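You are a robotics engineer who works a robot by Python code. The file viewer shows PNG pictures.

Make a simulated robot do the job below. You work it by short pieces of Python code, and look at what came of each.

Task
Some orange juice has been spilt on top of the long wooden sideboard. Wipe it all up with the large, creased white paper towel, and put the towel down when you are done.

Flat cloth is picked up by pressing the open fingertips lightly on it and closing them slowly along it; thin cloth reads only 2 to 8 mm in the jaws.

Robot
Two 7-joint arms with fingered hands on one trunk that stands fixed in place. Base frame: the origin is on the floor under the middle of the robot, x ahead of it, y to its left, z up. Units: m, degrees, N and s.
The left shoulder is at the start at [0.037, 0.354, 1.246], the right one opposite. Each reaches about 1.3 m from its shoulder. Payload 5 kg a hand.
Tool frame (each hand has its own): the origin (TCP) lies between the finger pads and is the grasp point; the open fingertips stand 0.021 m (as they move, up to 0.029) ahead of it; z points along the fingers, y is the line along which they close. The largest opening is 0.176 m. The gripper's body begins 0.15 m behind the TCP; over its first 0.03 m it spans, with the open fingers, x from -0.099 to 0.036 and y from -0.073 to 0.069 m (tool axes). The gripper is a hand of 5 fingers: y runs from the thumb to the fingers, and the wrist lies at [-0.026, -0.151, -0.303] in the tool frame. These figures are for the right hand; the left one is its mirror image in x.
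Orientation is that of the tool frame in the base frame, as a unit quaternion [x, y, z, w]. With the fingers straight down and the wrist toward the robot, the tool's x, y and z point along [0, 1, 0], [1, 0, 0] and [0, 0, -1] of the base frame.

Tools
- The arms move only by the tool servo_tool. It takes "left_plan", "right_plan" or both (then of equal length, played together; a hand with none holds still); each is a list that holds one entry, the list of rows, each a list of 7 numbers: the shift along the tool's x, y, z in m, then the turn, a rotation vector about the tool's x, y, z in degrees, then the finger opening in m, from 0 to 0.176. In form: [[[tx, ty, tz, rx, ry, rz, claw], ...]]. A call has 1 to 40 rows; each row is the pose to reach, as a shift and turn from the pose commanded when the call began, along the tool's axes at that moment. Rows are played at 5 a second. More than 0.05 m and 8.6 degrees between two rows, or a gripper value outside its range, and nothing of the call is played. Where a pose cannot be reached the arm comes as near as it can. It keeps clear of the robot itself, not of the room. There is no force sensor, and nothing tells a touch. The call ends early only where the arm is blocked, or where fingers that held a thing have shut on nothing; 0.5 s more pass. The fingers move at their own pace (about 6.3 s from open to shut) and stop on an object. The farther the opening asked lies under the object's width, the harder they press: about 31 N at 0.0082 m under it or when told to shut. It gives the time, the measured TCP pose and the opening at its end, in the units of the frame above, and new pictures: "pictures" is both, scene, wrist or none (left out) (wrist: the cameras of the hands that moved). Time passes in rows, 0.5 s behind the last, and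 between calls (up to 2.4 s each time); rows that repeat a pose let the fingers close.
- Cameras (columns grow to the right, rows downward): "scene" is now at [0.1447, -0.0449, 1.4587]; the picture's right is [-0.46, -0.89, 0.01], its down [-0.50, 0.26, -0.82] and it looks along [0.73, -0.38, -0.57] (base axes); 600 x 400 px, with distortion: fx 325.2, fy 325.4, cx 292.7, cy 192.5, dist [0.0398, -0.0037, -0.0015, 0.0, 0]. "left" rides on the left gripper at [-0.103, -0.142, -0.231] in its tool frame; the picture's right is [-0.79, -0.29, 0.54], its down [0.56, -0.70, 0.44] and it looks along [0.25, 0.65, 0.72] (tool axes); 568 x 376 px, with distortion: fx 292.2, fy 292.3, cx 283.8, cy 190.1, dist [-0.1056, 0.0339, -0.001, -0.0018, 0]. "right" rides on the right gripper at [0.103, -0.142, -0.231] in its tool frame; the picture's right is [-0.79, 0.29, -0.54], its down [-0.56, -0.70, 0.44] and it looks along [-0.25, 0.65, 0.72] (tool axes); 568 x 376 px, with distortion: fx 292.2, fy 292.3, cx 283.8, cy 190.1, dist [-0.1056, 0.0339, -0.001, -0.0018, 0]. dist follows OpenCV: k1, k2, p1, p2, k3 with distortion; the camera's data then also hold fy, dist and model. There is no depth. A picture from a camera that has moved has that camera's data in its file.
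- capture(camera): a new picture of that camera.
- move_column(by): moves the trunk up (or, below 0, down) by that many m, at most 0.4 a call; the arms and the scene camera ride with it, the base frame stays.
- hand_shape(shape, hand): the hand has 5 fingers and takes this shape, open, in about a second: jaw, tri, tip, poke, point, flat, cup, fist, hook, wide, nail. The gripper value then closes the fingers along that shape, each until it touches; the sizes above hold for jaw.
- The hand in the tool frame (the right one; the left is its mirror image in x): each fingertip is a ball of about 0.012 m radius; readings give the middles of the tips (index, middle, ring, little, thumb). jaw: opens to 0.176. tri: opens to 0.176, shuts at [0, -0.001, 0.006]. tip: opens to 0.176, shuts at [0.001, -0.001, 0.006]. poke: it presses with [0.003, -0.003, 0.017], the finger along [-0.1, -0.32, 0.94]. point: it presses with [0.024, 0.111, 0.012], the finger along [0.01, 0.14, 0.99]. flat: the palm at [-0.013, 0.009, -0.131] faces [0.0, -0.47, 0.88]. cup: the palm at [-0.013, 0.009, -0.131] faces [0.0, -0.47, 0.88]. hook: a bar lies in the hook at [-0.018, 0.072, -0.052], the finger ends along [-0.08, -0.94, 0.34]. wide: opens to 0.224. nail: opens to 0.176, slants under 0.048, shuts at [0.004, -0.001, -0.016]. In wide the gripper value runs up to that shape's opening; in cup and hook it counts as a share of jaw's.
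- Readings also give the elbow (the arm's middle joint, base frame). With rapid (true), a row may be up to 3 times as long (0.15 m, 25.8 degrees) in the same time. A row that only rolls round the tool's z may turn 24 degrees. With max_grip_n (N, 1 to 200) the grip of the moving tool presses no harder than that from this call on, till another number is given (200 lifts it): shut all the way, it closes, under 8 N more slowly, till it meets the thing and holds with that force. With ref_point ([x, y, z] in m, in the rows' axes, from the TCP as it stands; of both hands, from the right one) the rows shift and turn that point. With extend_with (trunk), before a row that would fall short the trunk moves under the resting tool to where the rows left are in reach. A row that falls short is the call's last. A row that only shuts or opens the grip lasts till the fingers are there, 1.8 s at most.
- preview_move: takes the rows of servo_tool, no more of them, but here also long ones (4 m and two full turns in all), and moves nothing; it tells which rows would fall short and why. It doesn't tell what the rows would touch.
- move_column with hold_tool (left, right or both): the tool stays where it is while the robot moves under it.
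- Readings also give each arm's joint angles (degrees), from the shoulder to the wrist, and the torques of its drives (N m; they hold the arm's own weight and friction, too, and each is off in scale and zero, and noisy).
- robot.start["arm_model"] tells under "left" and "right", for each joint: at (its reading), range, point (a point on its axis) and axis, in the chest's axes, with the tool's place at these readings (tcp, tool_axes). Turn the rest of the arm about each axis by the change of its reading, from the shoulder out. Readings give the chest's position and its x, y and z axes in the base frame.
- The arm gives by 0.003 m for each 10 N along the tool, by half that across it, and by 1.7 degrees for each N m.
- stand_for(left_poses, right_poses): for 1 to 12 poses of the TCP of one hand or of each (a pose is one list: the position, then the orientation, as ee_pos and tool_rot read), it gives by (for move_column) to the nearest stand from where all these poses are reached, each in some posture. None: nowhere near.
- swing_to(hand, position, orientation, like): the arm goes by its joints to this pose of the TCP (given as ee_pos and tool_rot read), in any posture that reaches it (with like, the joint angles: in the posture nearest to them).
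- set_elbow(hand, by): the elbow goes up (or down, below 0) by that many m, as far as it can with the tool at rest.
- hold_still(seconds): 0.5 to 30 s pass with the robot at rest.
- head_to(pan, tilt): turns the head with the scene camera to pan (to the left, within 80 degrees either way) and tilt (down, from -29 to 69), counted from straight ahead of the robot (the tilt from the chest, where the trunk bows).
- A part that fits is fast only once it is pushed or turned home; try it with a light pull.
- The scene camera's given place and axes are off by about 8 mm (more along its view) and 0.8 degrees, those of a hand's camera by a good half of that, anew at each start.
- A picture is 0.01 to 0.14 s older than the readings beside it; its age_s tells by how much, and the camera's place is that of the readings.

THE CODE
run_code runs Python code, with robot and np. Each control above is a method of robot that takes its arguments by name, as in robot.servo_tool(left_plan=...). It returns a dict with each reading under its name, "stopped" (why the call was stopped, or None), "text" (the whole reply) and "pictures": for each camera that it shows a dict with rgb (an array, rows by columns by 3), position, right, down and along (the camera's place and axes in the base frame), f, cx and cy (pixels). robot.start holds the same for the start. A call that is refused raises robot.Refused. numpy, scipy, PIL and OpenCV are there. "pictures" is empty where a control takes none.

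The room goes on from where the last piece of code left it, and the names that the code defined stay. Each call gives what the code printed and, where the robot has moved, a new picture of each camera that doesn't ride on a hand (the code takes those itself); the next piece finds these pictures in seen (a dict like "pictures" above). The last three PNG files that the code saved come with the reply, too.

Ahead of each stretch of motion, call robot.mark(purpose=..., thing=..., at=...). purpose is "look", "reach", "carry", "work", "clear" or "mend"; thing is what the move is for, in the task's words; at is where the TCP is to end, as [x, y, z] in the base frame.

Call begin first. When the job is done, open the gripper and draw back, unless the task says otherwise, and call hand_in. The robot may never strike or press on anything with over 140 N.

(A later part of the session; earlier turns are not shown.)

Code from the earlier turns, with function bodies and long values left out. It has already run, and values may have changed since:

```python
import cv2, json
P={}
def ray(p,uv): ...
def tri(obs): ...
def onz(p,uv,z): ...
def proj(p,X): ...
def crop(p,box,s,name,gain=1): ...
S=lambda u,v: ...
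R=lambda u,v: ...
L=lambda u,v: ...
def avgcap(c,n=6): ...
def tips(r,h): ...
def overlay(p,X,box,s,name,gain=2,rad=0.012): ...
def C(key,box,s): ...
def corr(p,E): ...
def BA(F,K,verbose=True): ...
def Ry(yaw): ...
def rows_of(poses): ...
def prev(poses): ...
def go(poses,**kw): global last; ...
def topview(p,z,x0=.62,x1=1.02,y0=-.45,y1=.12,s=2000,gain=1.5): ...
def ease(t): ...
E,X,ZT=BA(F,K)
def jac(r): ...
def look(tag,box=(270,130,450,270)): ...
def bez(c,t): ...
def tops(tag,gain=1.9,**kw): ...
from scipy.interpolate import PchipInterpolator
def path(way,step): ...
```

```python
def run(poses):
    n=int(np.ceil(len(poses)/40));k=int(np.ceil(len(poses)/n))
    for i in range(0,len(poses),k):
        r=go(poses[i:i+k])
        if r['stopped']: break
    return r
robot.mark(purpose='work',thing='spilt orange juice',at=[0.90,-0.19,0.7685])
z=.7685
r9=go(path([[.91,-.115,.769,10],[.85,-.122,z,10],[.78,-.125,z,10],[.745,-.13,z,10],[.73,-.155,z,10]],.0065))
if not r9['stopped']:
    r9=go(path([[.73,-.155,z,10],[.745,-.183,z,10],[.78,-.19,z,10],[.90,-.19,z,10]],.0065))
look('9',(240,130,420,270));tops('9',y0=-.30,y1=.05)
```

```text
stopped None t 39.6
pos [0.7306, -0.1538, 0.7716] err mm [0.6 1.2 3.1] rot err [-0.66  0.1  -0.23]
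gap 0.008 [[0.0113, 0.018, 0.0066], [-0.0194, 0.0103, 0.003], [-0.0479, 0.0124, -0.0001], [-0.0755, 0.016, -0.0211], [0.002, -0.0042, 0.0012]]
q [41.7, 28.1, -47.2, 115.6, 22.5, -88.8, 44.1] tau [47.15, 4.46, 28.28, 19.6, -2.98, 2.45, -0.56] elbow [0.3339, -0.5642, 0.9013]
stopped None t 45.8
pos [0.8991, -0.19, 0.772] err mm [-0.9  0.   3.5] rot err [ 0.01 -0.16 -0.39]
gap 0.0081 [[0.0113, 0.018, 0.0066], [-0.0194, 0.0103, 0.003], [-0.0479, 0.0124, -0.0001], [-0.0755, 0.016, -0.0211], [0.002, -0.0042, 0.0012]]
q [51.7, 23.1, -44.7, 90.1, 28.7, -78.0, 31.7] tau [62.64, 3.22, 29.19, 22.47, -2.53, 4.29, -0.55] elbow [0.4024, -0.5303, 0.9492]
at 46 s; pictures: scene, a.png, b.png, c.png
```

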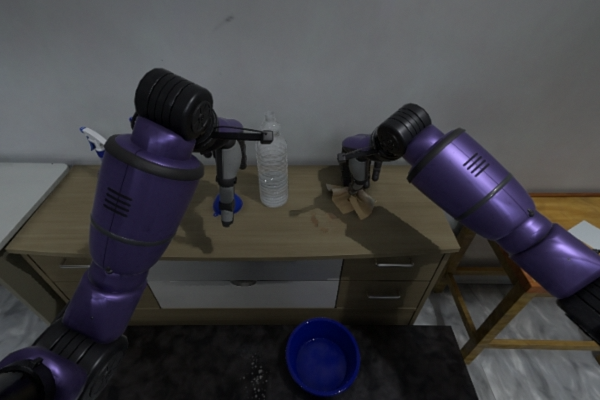

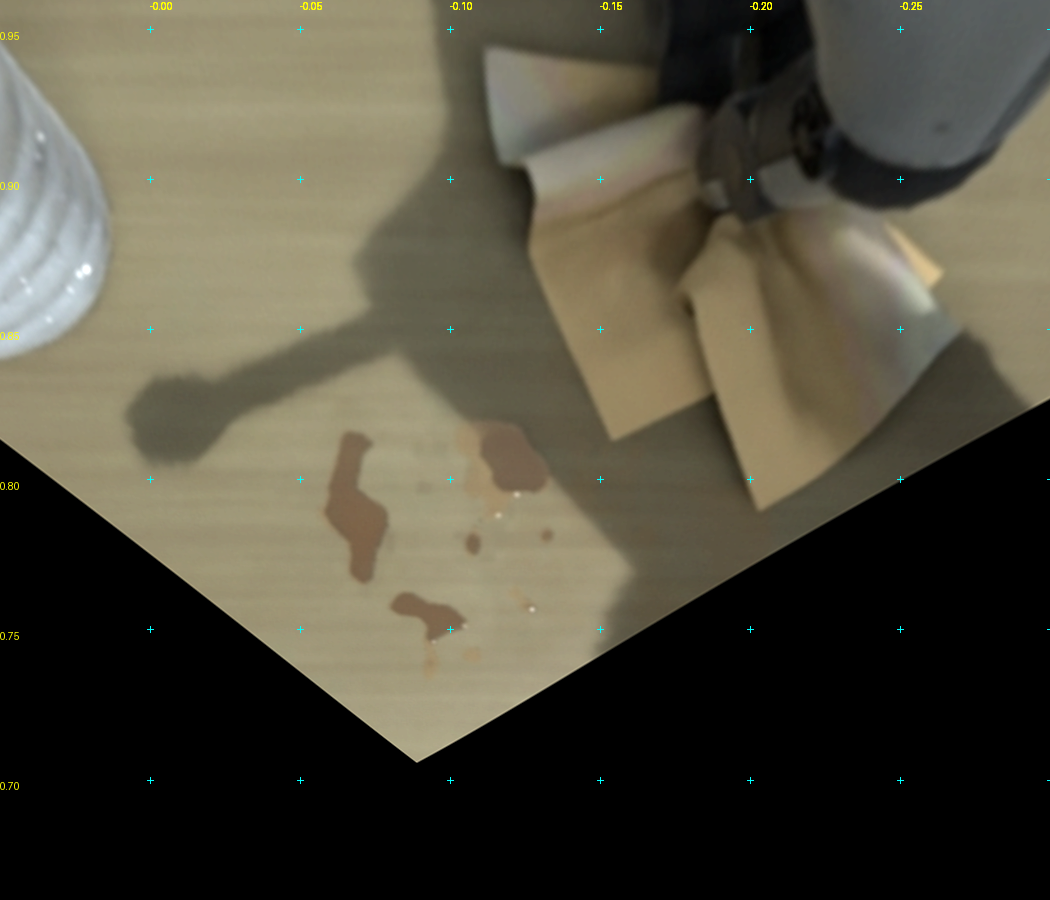

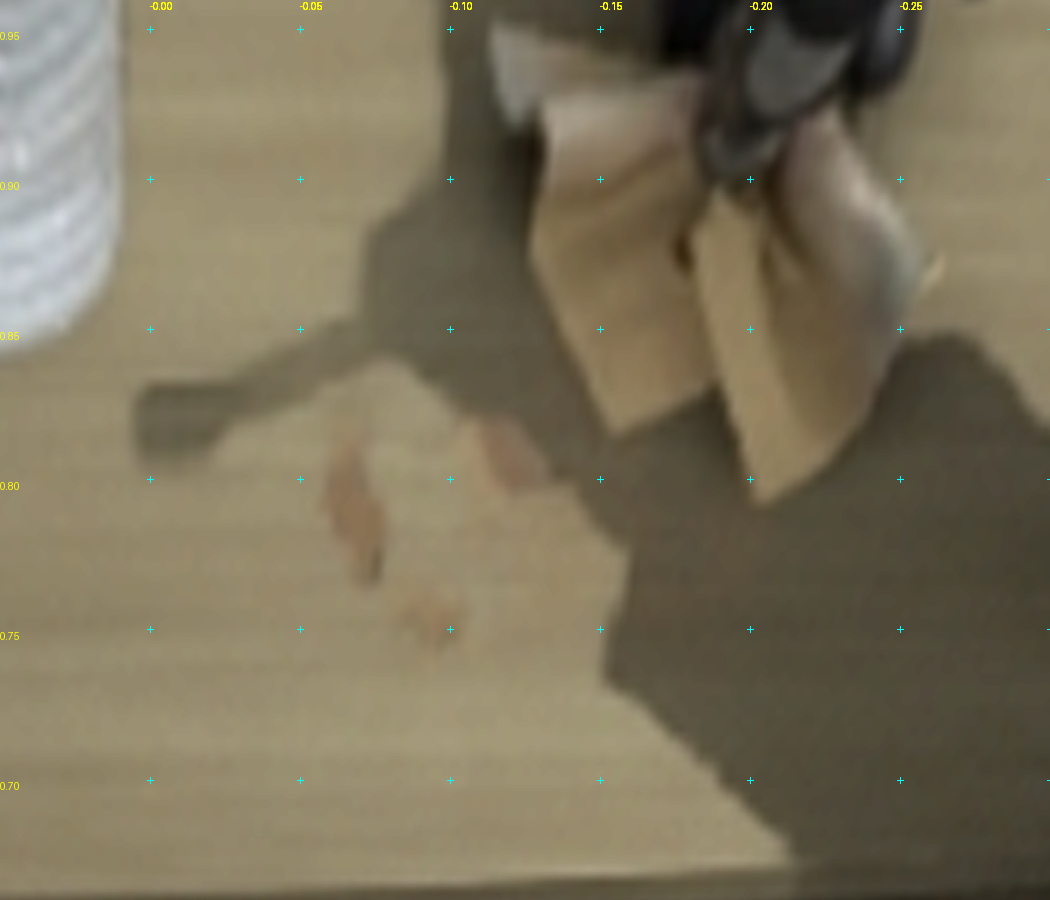

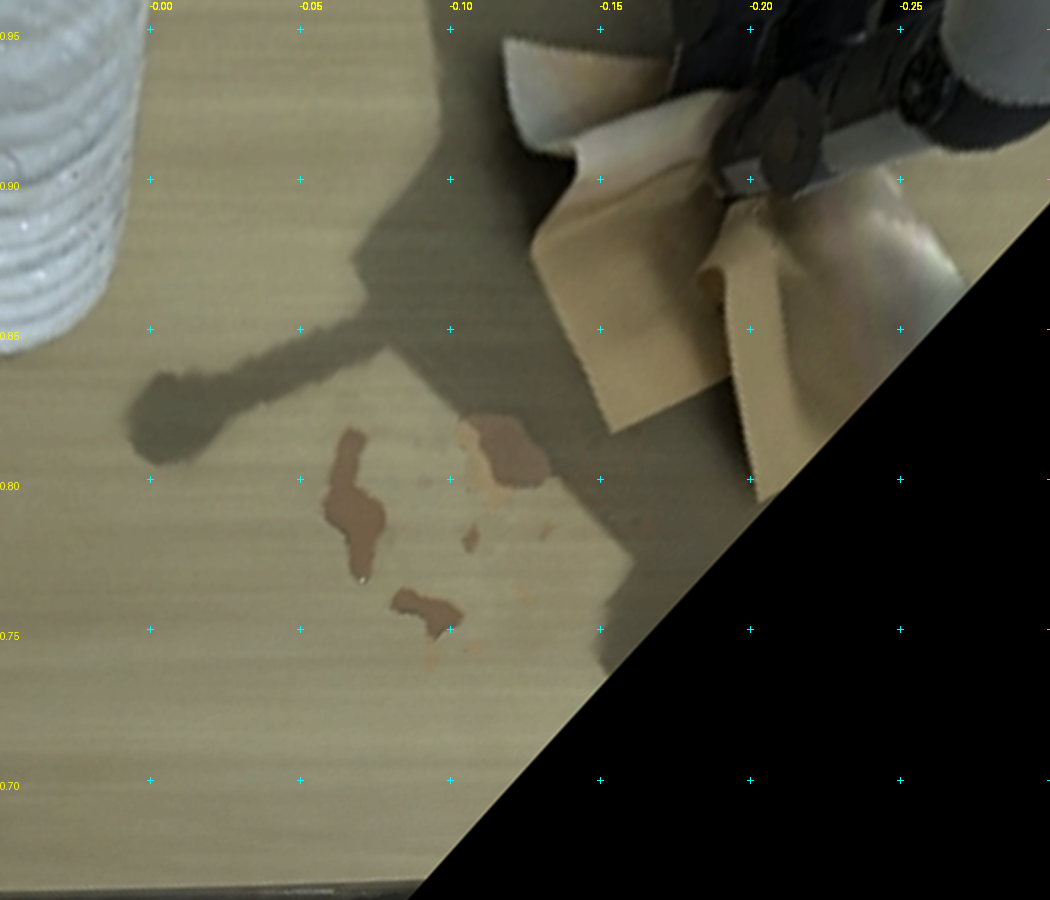

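```python
robot.mark(purpose='work',thing='spilt orange juice',at=[0.80,-0.29,0.7685])
way=[[.90,-.19,z,10],[.85,-.165,z,10],[.815,-.138,z,10]]
for a in np.radians(np.arange(0,360+271,30)):
    way.append([.771+.036*np.cos(a),-.103+.031*np.sin(a),z,10])
way=way[:-1]+[[.757,-.145,z,10],[.772,-.19,z,10],[.785,-.24,z,10],[.80,-.29,z,10]]
poses=path(way,.0085);print(len(poses))
r10=run(poses)
look('10',(240,130,420,270));tops('10',y0=-.36,y1=.02)
```

```text
77
stopped None t 53.9
pos [0.8008, -0.1195, 0.7718] err mm [-1.7 -1.5  3.3] rot err [ 0.1  -0.24 -0.23]
gap 0.0081 [[0.0113, 0.018, 0.0066], [-0.0194, 0.0103, 0.003], [-0.0479, 0.0124, -0.0001], [-0.0755, 0.016, -0.0211], [0.002, -0.0042, 0.0012]]
q [47.5, 21.9, -48.6, 103.5, 22.9, -86.3, 41.4] tau [52.58, -0.74, 26.69, 22.62, -2.67, 3.98, -0.29] elbow [0.383, -0.5145, 0.9197]
stopped None t 61.9
pos [0.8003, -0.2889, 0.772] err mm [0.3 1.1 3.5] rot err [-0.42  0.21 -0.39]
gap 0.008 [[0.0113, 0.018, 0.0066], [-0.0194, 0.0103, 0.003], [-0.0479, 0.0124, -0.0001], [-0.0755, 0.016, -0.0211], [0.002, -0.0042, 0.0012]]
q [42.5, 37.7, -40.6, 108.0, 33.4, -78.7, 34.2] tau [51.49, 12.37, 31.35, 20.94, -2.92, 3.69, -0.65] elbow [0.3162, -0.6393, 0.9445]
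at 62 s; pictures: scene, a.png, b.png, c.png
```

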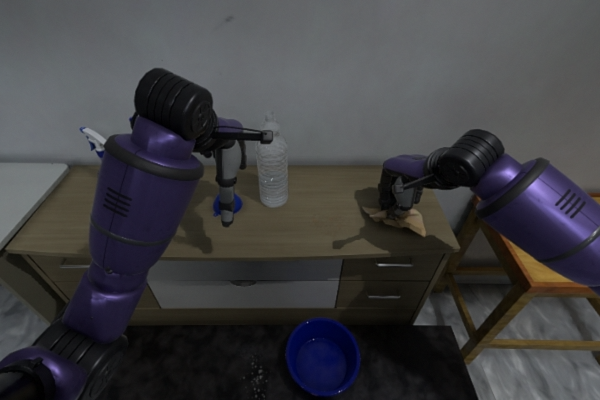

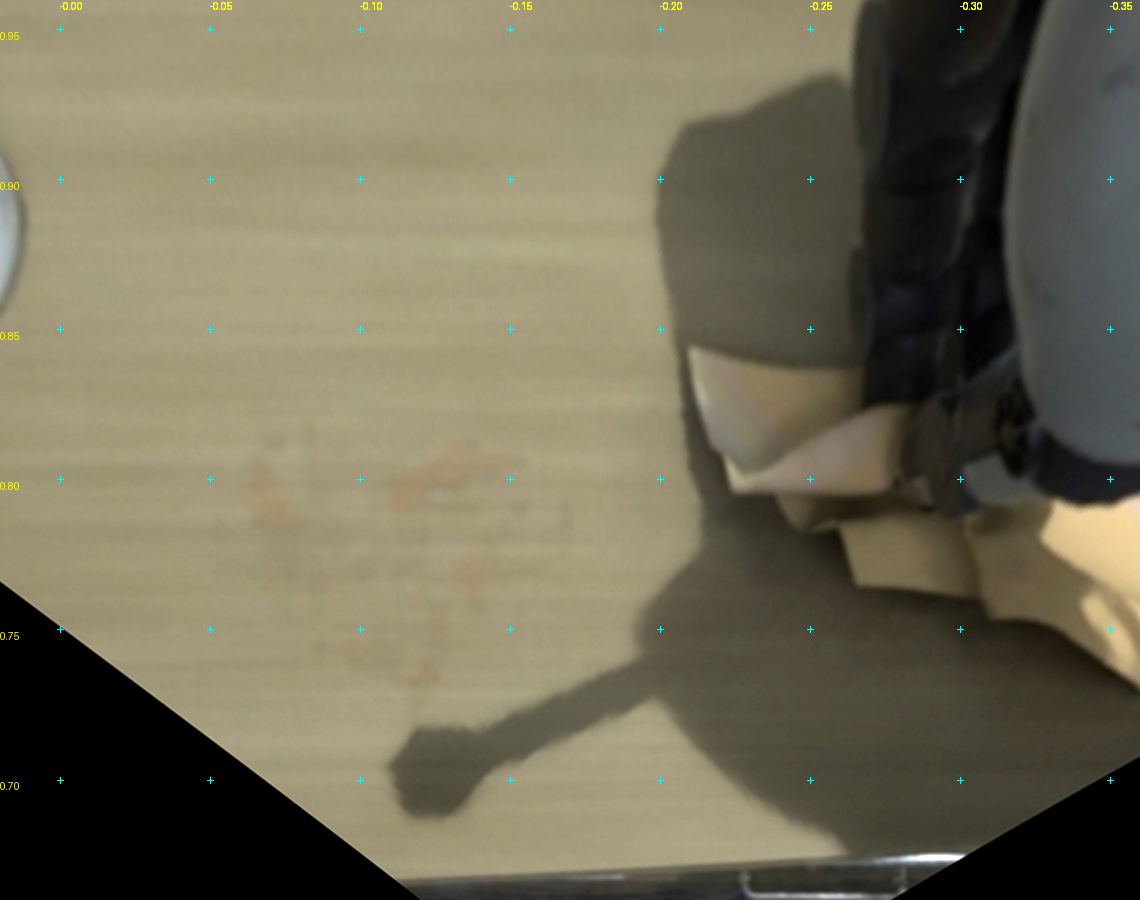

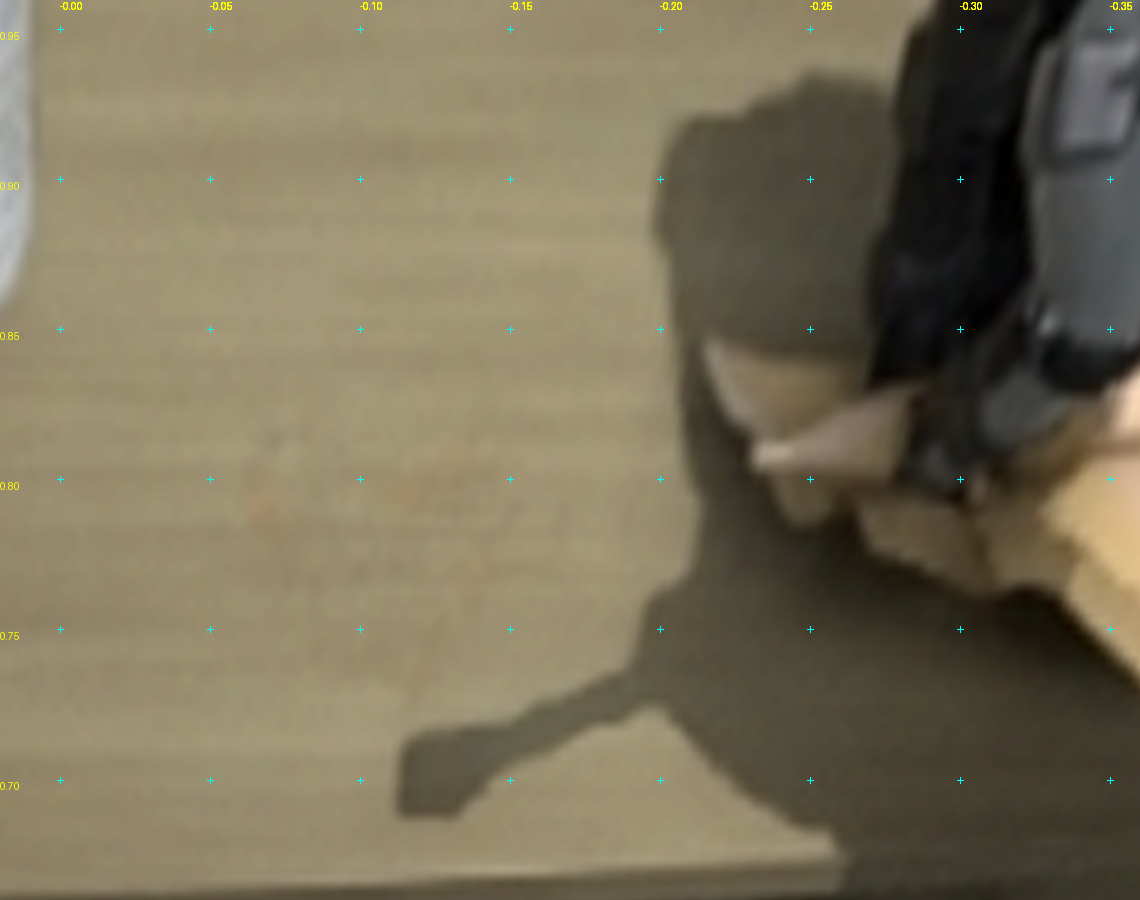

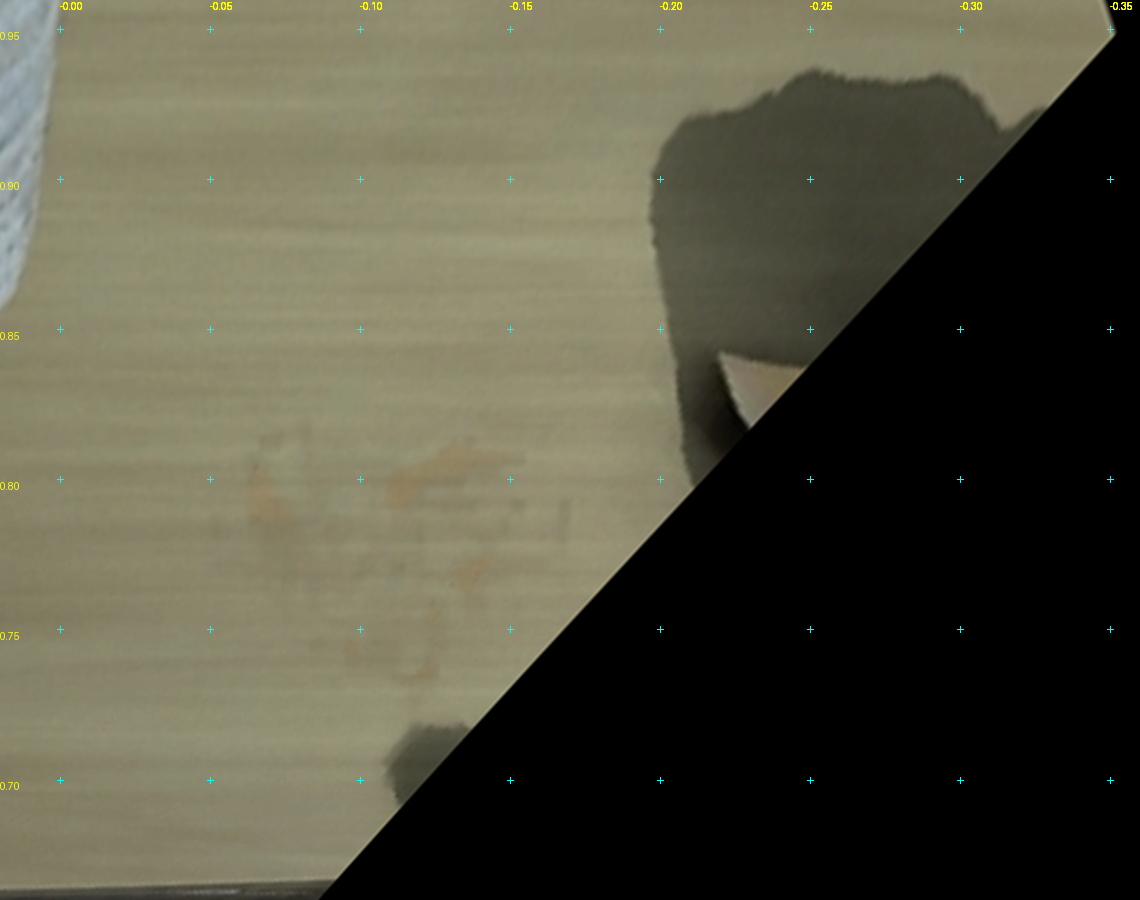

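```python
def chroma(p,name,**kw):
    k=dict(x0=.66,x1=.96,y0=-.33,y1=.02,s=3000);k.update(kw)
    a=cv2.GaussianBlur(p['rgb'].astype(np.float32),(0,0),.7)+1
    c=np.log(a[...,0]/a[...,1]);q=corr(p,E)
    uv=proj(q,np.array([[x,y,.75] for x in np.linspace(.7,.9,15) for y in np.linspace(-.12,-.02,10)])).round().astype(int)
    uv=uv[(uv[:,0]>=0)&(uv[:,0]<a.shape[1])&(uv[:,1]>=0)&(uv[:,1]<a.shape[0])]
    m=np.median(c[uv[:,1],uv[:,0]])
    q['rgb']=np.repeat(np.clip(80+(c-m)*1500,0,255)[...,None],3,2).astype(np.uint8)
    topview(q,.75,gain=1,**k).save(name)
chroma(P['right10'],'a.png');chroma(P['left10'],'c.png')
crop(P['right10'],(0,0,568,376),2,'b.png',1.6)
```

```text
at 62 s; pictures: a.png, c.png, b.png
```

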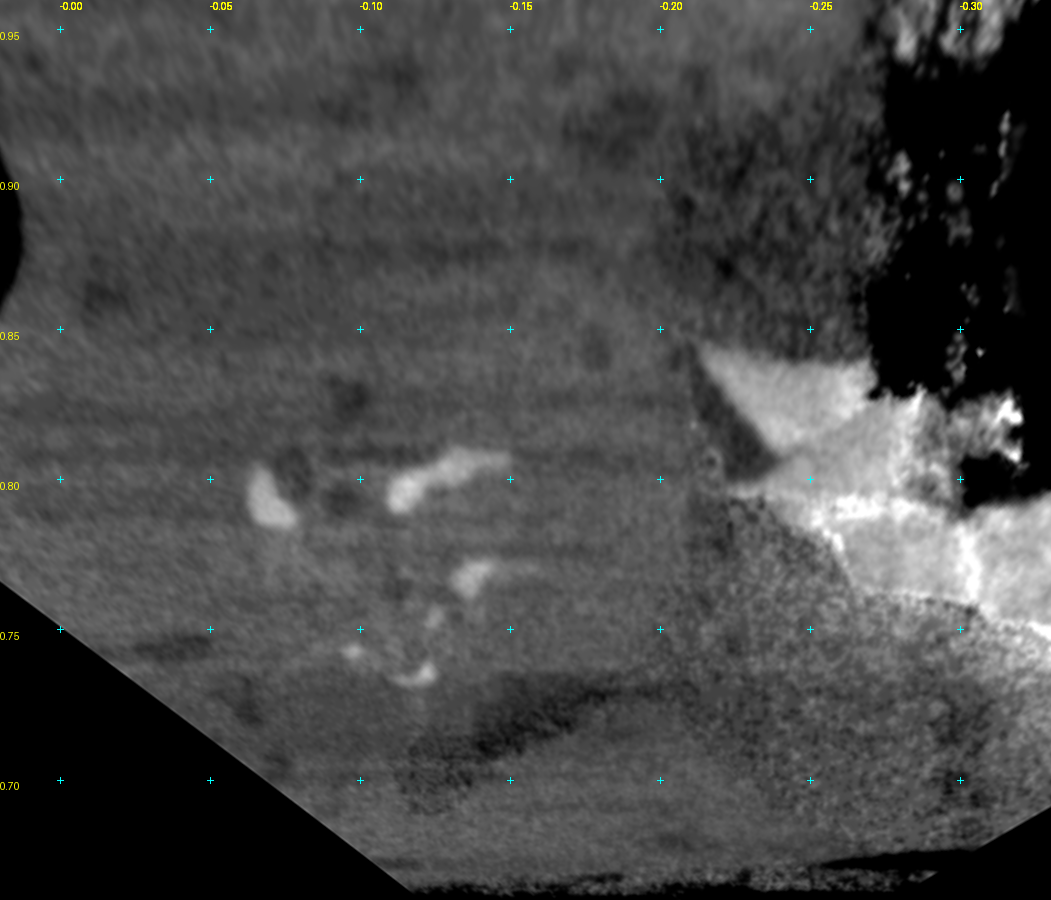

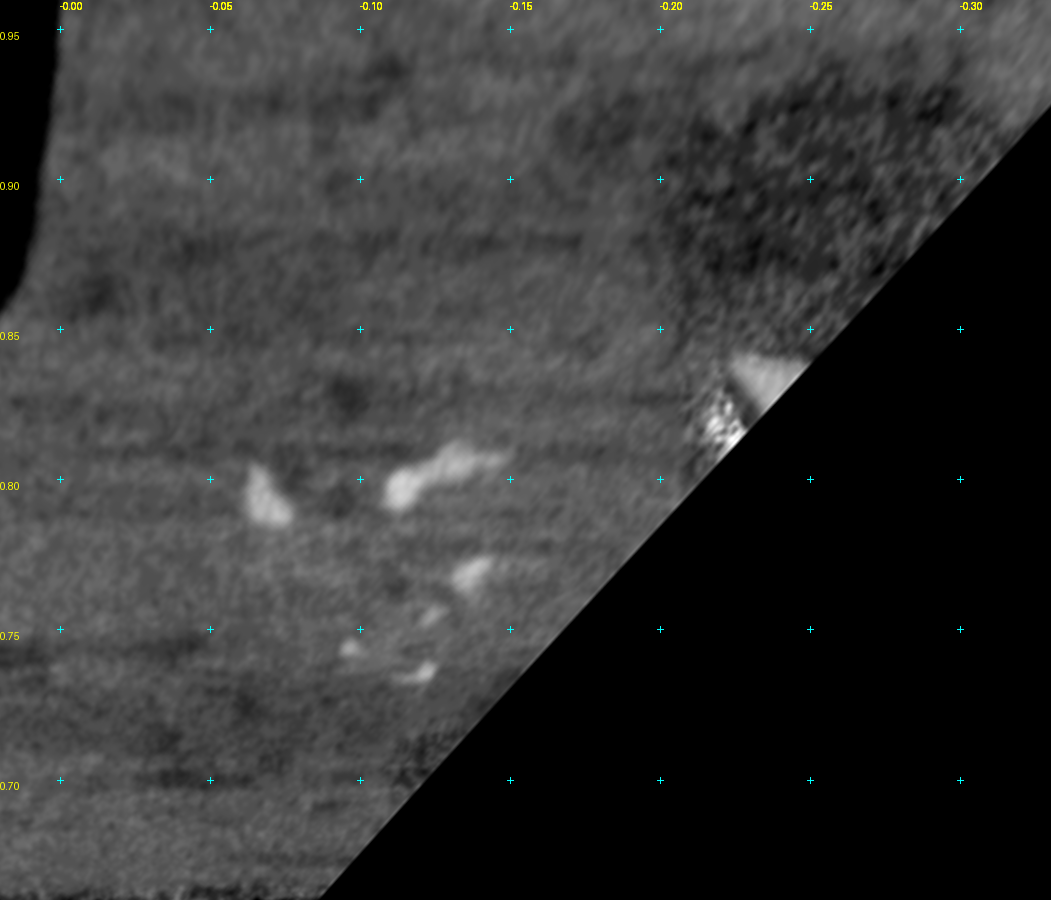

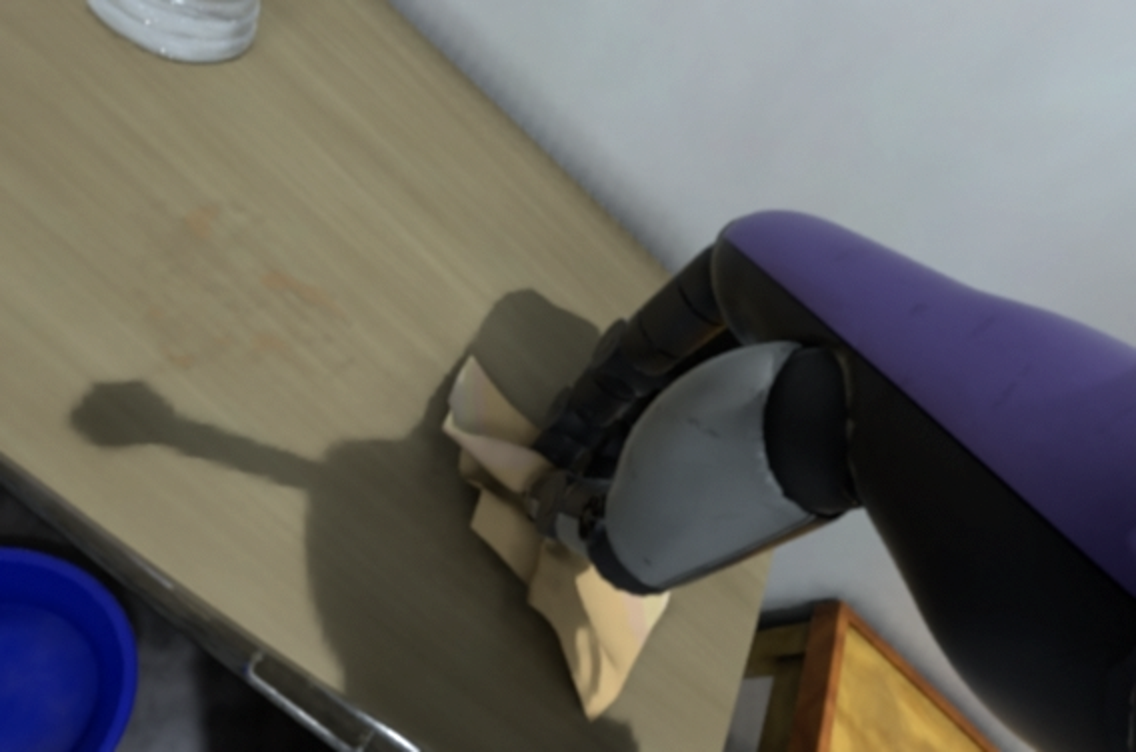

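```python
robot.mark(purpose='work',thing='spilt orange juice',at=[0.81,-0.275,0.768])
z=.768
way=[[.80,-.29],[.795,-.20],[.793,-.12],[.79,-.075],[.775,-.06],[.745,-.068],[.729,-.095],[.728,-.13],[.742,-.155],[.758,-.135],[.76,-.09],[.772,-.062],[.787,-.08],[.79,-.13],[.797,-.19],[.81,-.275]]
poses=path([w+[z,10] for w in way],.002)
# quicker over the clean wood, slow over the smears
sel=[];i=0
while i<len(poses)-1:
    y=poses[i][0][1];i=min(len(poses)-1,i+(7 if y<-.2 else 5 if y<-.17 else 4));sel.append(poses[i])
print(len(sel))
r11=run(sel)
look('11',(240,130,420,270))
chroma(P['right11'],'a.png');chroma(P['left11'],'c.png')
crop(P['right11'],(0,0,568,376),2,'b.png',1.6)
```

```text
75
stopped None t 69.8
pos [0.7359, -0.1497, 0.7718] err mm [-0.6  1.4  3.8] rot err [-0.44  0.37 -0.39]
gap 0.0081 [[0.0113, 0.018, 0.0066], [-0.0194, 0.0103, 0.003], [-0.0479, 0.0124, -0.0001], [-0.0755, 0.016, -0.0211], [0.002, -0.0042, 0.0012]]
q [42.3, 27.4, -47.3, 114.3, 22.9, -88.7, 43.7] tau [48.76, 3.43, 26.77, 21.63, -3.68, 2.94, -0.53] elbow [0.3411, -0.5581, 0.9045]
stopped None t 77.7
pos [0.8108, -0.2738, 0.7712] err mm [0.8 1.2 3.2] rot err [-0.42  0.21 -0.3 ]
gap 0.008 [[0.0113, 0.018, 0.0066], [-0.0194, 0.0103, 0.003], [-0.0479, 0.0124, -0.0001], [-0.0755, 0.016, -0.0211], [0.002, -0.0042, 0.0012]]
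q [43.2, 35.6, -40.9, 106.5, 32.1, -79.0, 34.0] tau [48.79, 12.09, 29.89, 19.04, -2.76, 3.19, -0.83] elbow [0.3265, -0.6236, 0.9409]
at 78 s; pictures: scene, a.png, c.png, b.png
```

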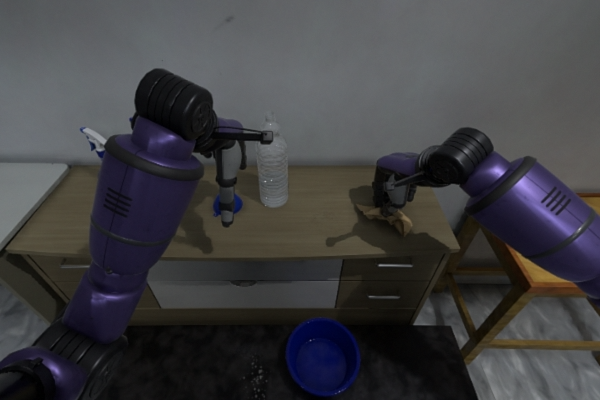

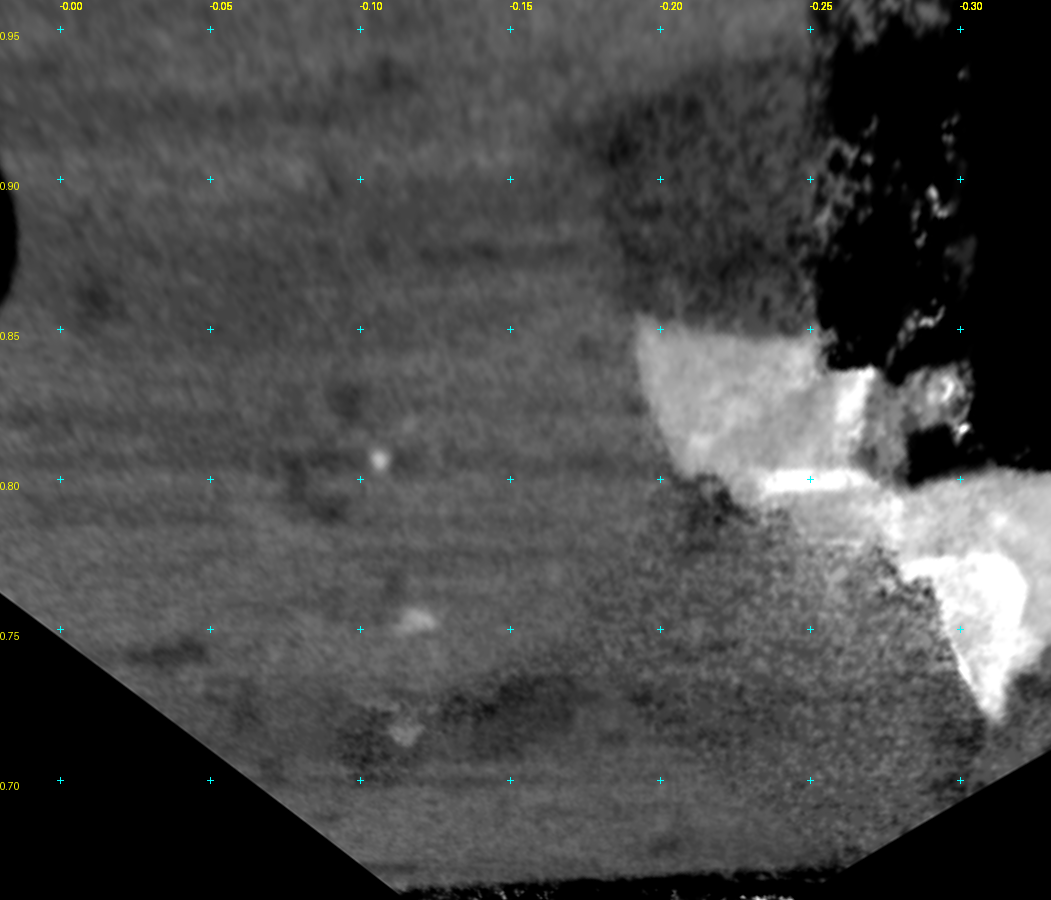

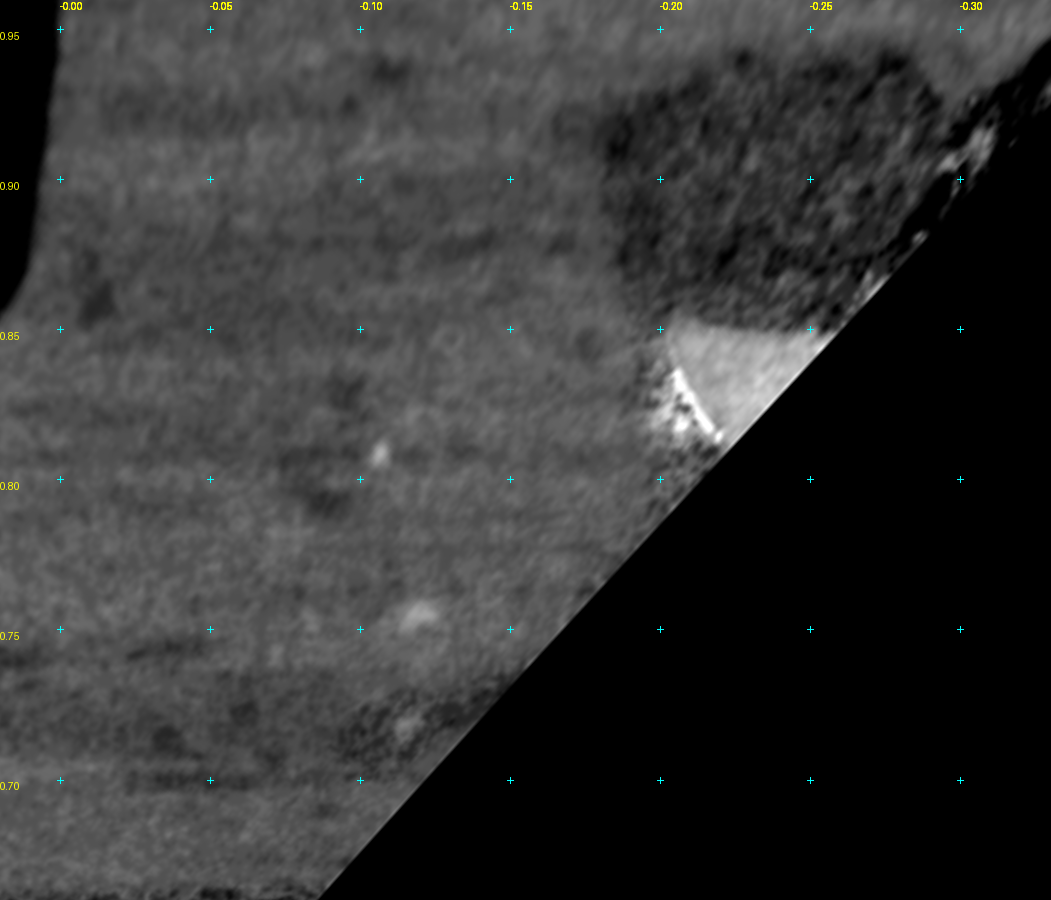

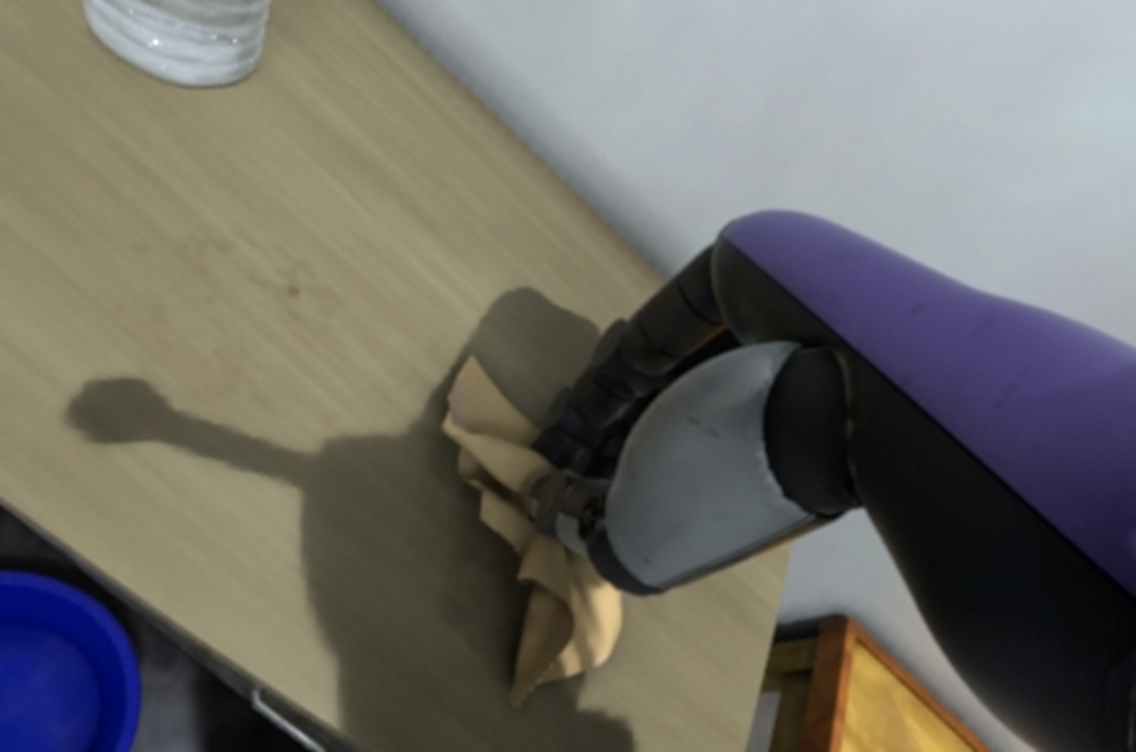

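```python
robot.mark(purpose='work',thing='spilt orange juice',at=[0.865,-0.275,0.7685])
way=[[.81,-.275],[.76,-.215],[.718,-.16],[.704,-.13],[.716,-.114],[.755,-.115],[.80,-.108],[.835,-.11],[.86,-.135],[.867,-.19],[.865,-.275]]
poses=path([w+[z,10] for w in way],.002)
sel=[];i=0
while i<len(poses)-1:
    y=poses[i][0][1];i=min(len(poses)-1,i+(8 if y<-.18 else 5 if y<-.135 else 3));sel.append(poses[i])
print(len(sel))
r12=run(sel)
look('12',(240,130,420,270))
chroma(P['right12'],'a.png');chroma(P['left12'],'c.png')
crop(P['right12'],(0,0,568,376),2,'b.png',1.6)
```

```text
54
stopped None t 83.6
pos [0.7782, -0.1134, 0.7729] err mm [-1.  -2.3  4.9] rot err [-0.16 -0.01 -0.3 ]
gap 0.0081 [[0.0113, 0.018, 0.0066], [-0.0194, 0.0103, 0.003], [-0.0479, 0.0124, -0.0001], [-0.0755, 0.016, -0.0211], [0.002, -0.0042, 0.0012]]
q [45.8, 21.9, -48.6, 106.6, 21.6, -87.7, 42.5] tau [54.5, -0.52, 27.51, 20.03, -3.35, 3.9, -0.39] elbow [0.3699, -0.5159, 0.9108]
stopped None t 89.2
pos [0.8645, -0.2741, 0.771] err mm [-0.5  0.9  3. ] rot err [-0.59  0.19 -0.39]
gap 0.0081 [[0.0113, 0.018, 0.0066], [-0.0194, 0.0103, 0.003], [-0.0479, 0.0124, -0.0001], [-0.0755, 0.016, -0.0211], [0.002, -0.0042, 0.0012]]
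q [47.1, 32.4, -41.4, 97.9, 33.0, -76.4, 30.4] tau [55.99, 11.3, 29.84, 20.54, -2.52, 3.53, -0.7] elbow [0.3565, -0.601, 0.9467]
at 89 s; pictures: scene, a.png, c.png, b.png
```

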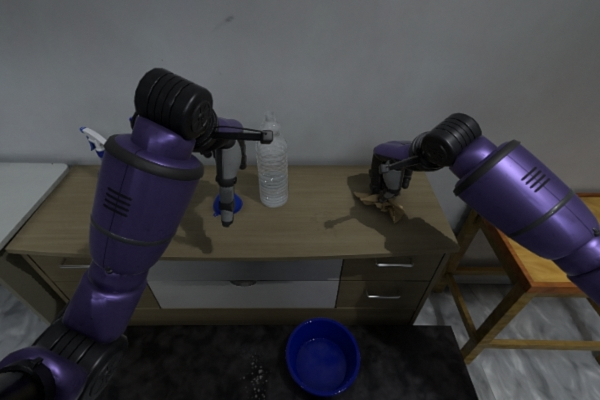

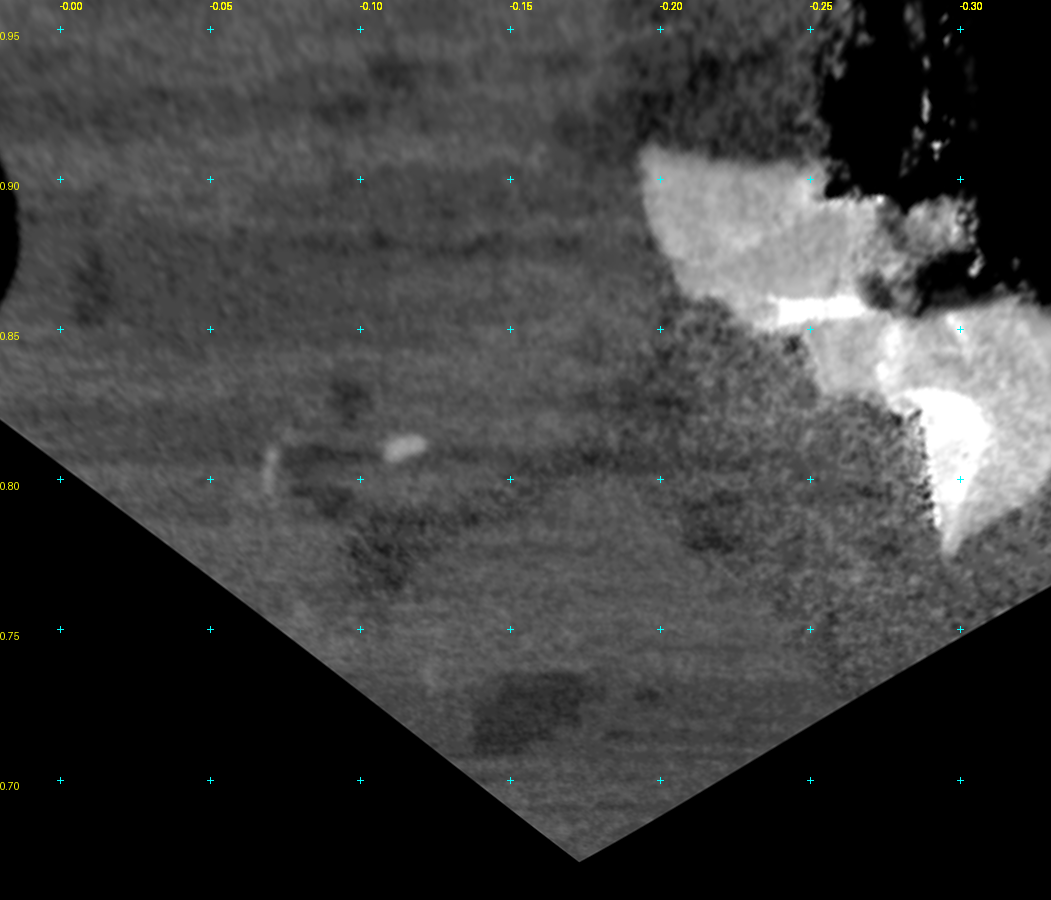

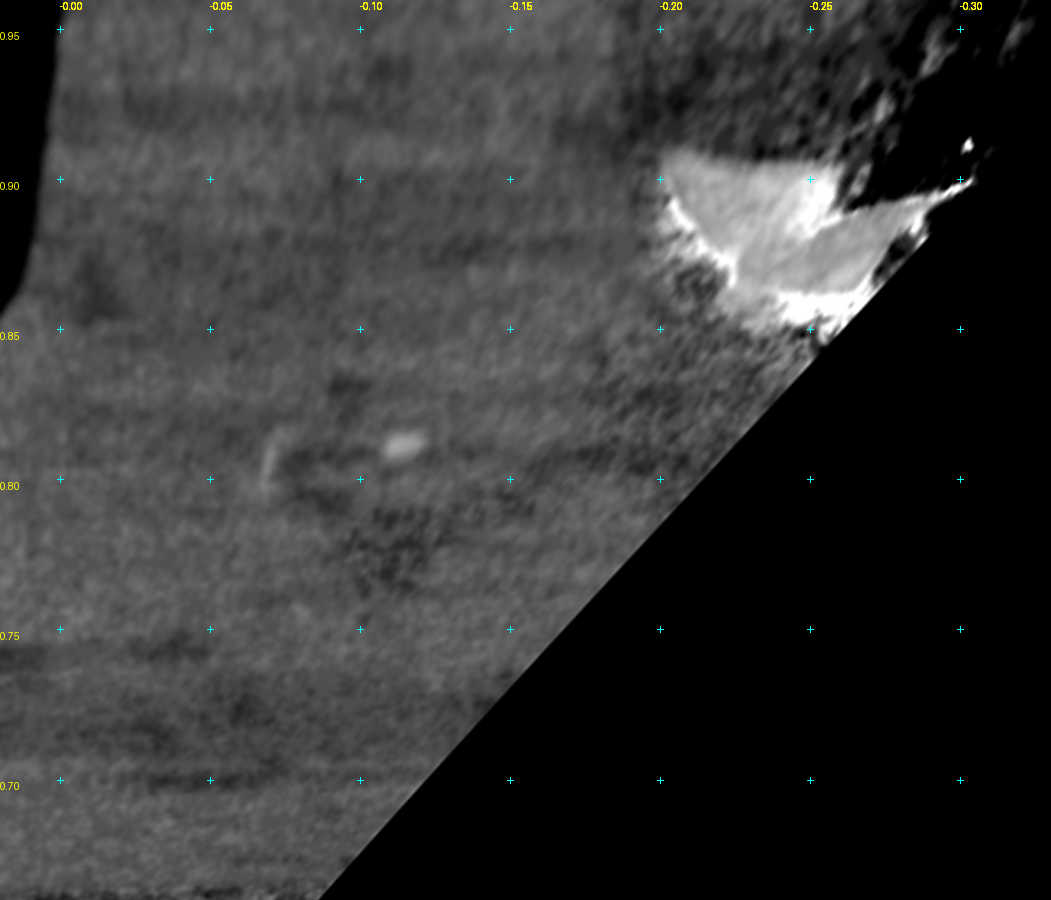

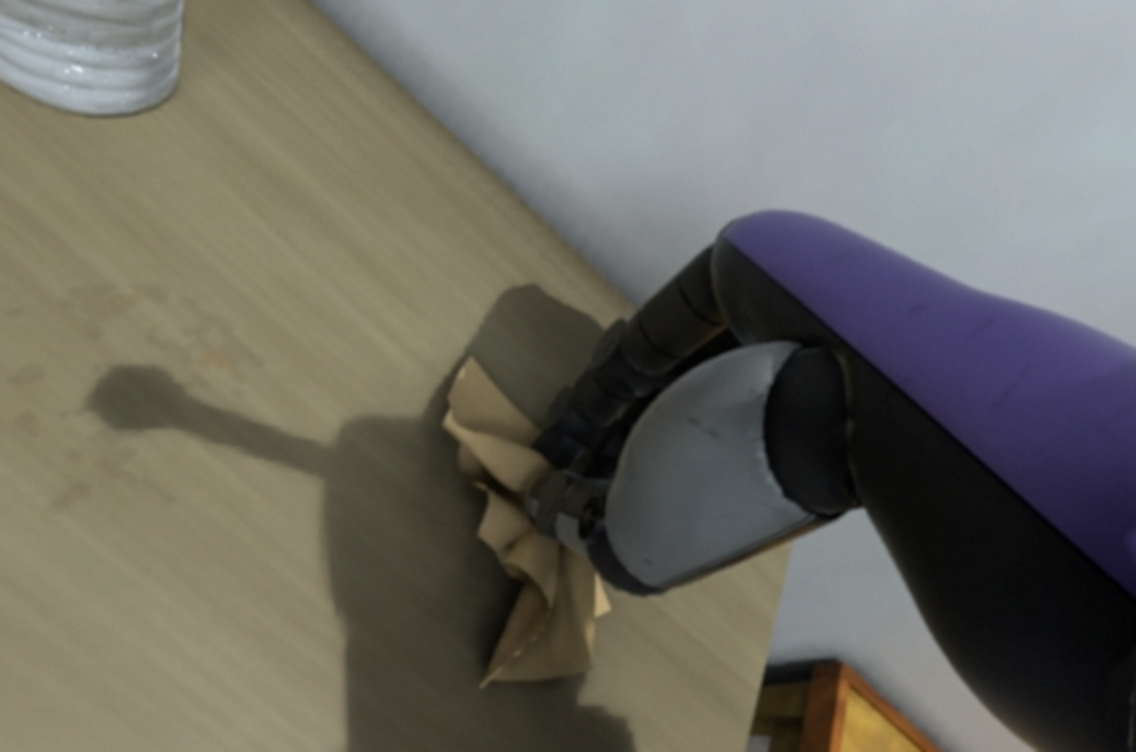

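```python
def enh(p,name,**kw):
    k=dict(x0=.66,x1=.90,y0=-.25,y1=.02,s=4000);k.update(kw)
    q=corr(p,E);a=p['rgb'].astype(np.float32)
    uv=proj(q,np.array([[x,y,.75] for x in np.linspace(.72,.85,15) for y in np.linspace(-.15,-.04,10)])).round().astype(int)
    uv=uv[(uv[:,0]>=0)&(uv[:,0]<a.shape[1])&(uv[:,1]>=0)&(uv[:,1]<a.shape[0])]
    m=np.median(a[uv[:,1],uv[:,0]],0)
    q['rgb']=np.clip(140+(a/m-1)*520,0,255).astype(np.uint8)
    topview(q,.75,gain=1,**k).save(name)
enh(P['right12'],'a.png');enh(P['left12'],'b.png');enh(P['left11'],'c.png')
```

```text
at 89 s; pictures: a.png, b.png, c.png
```

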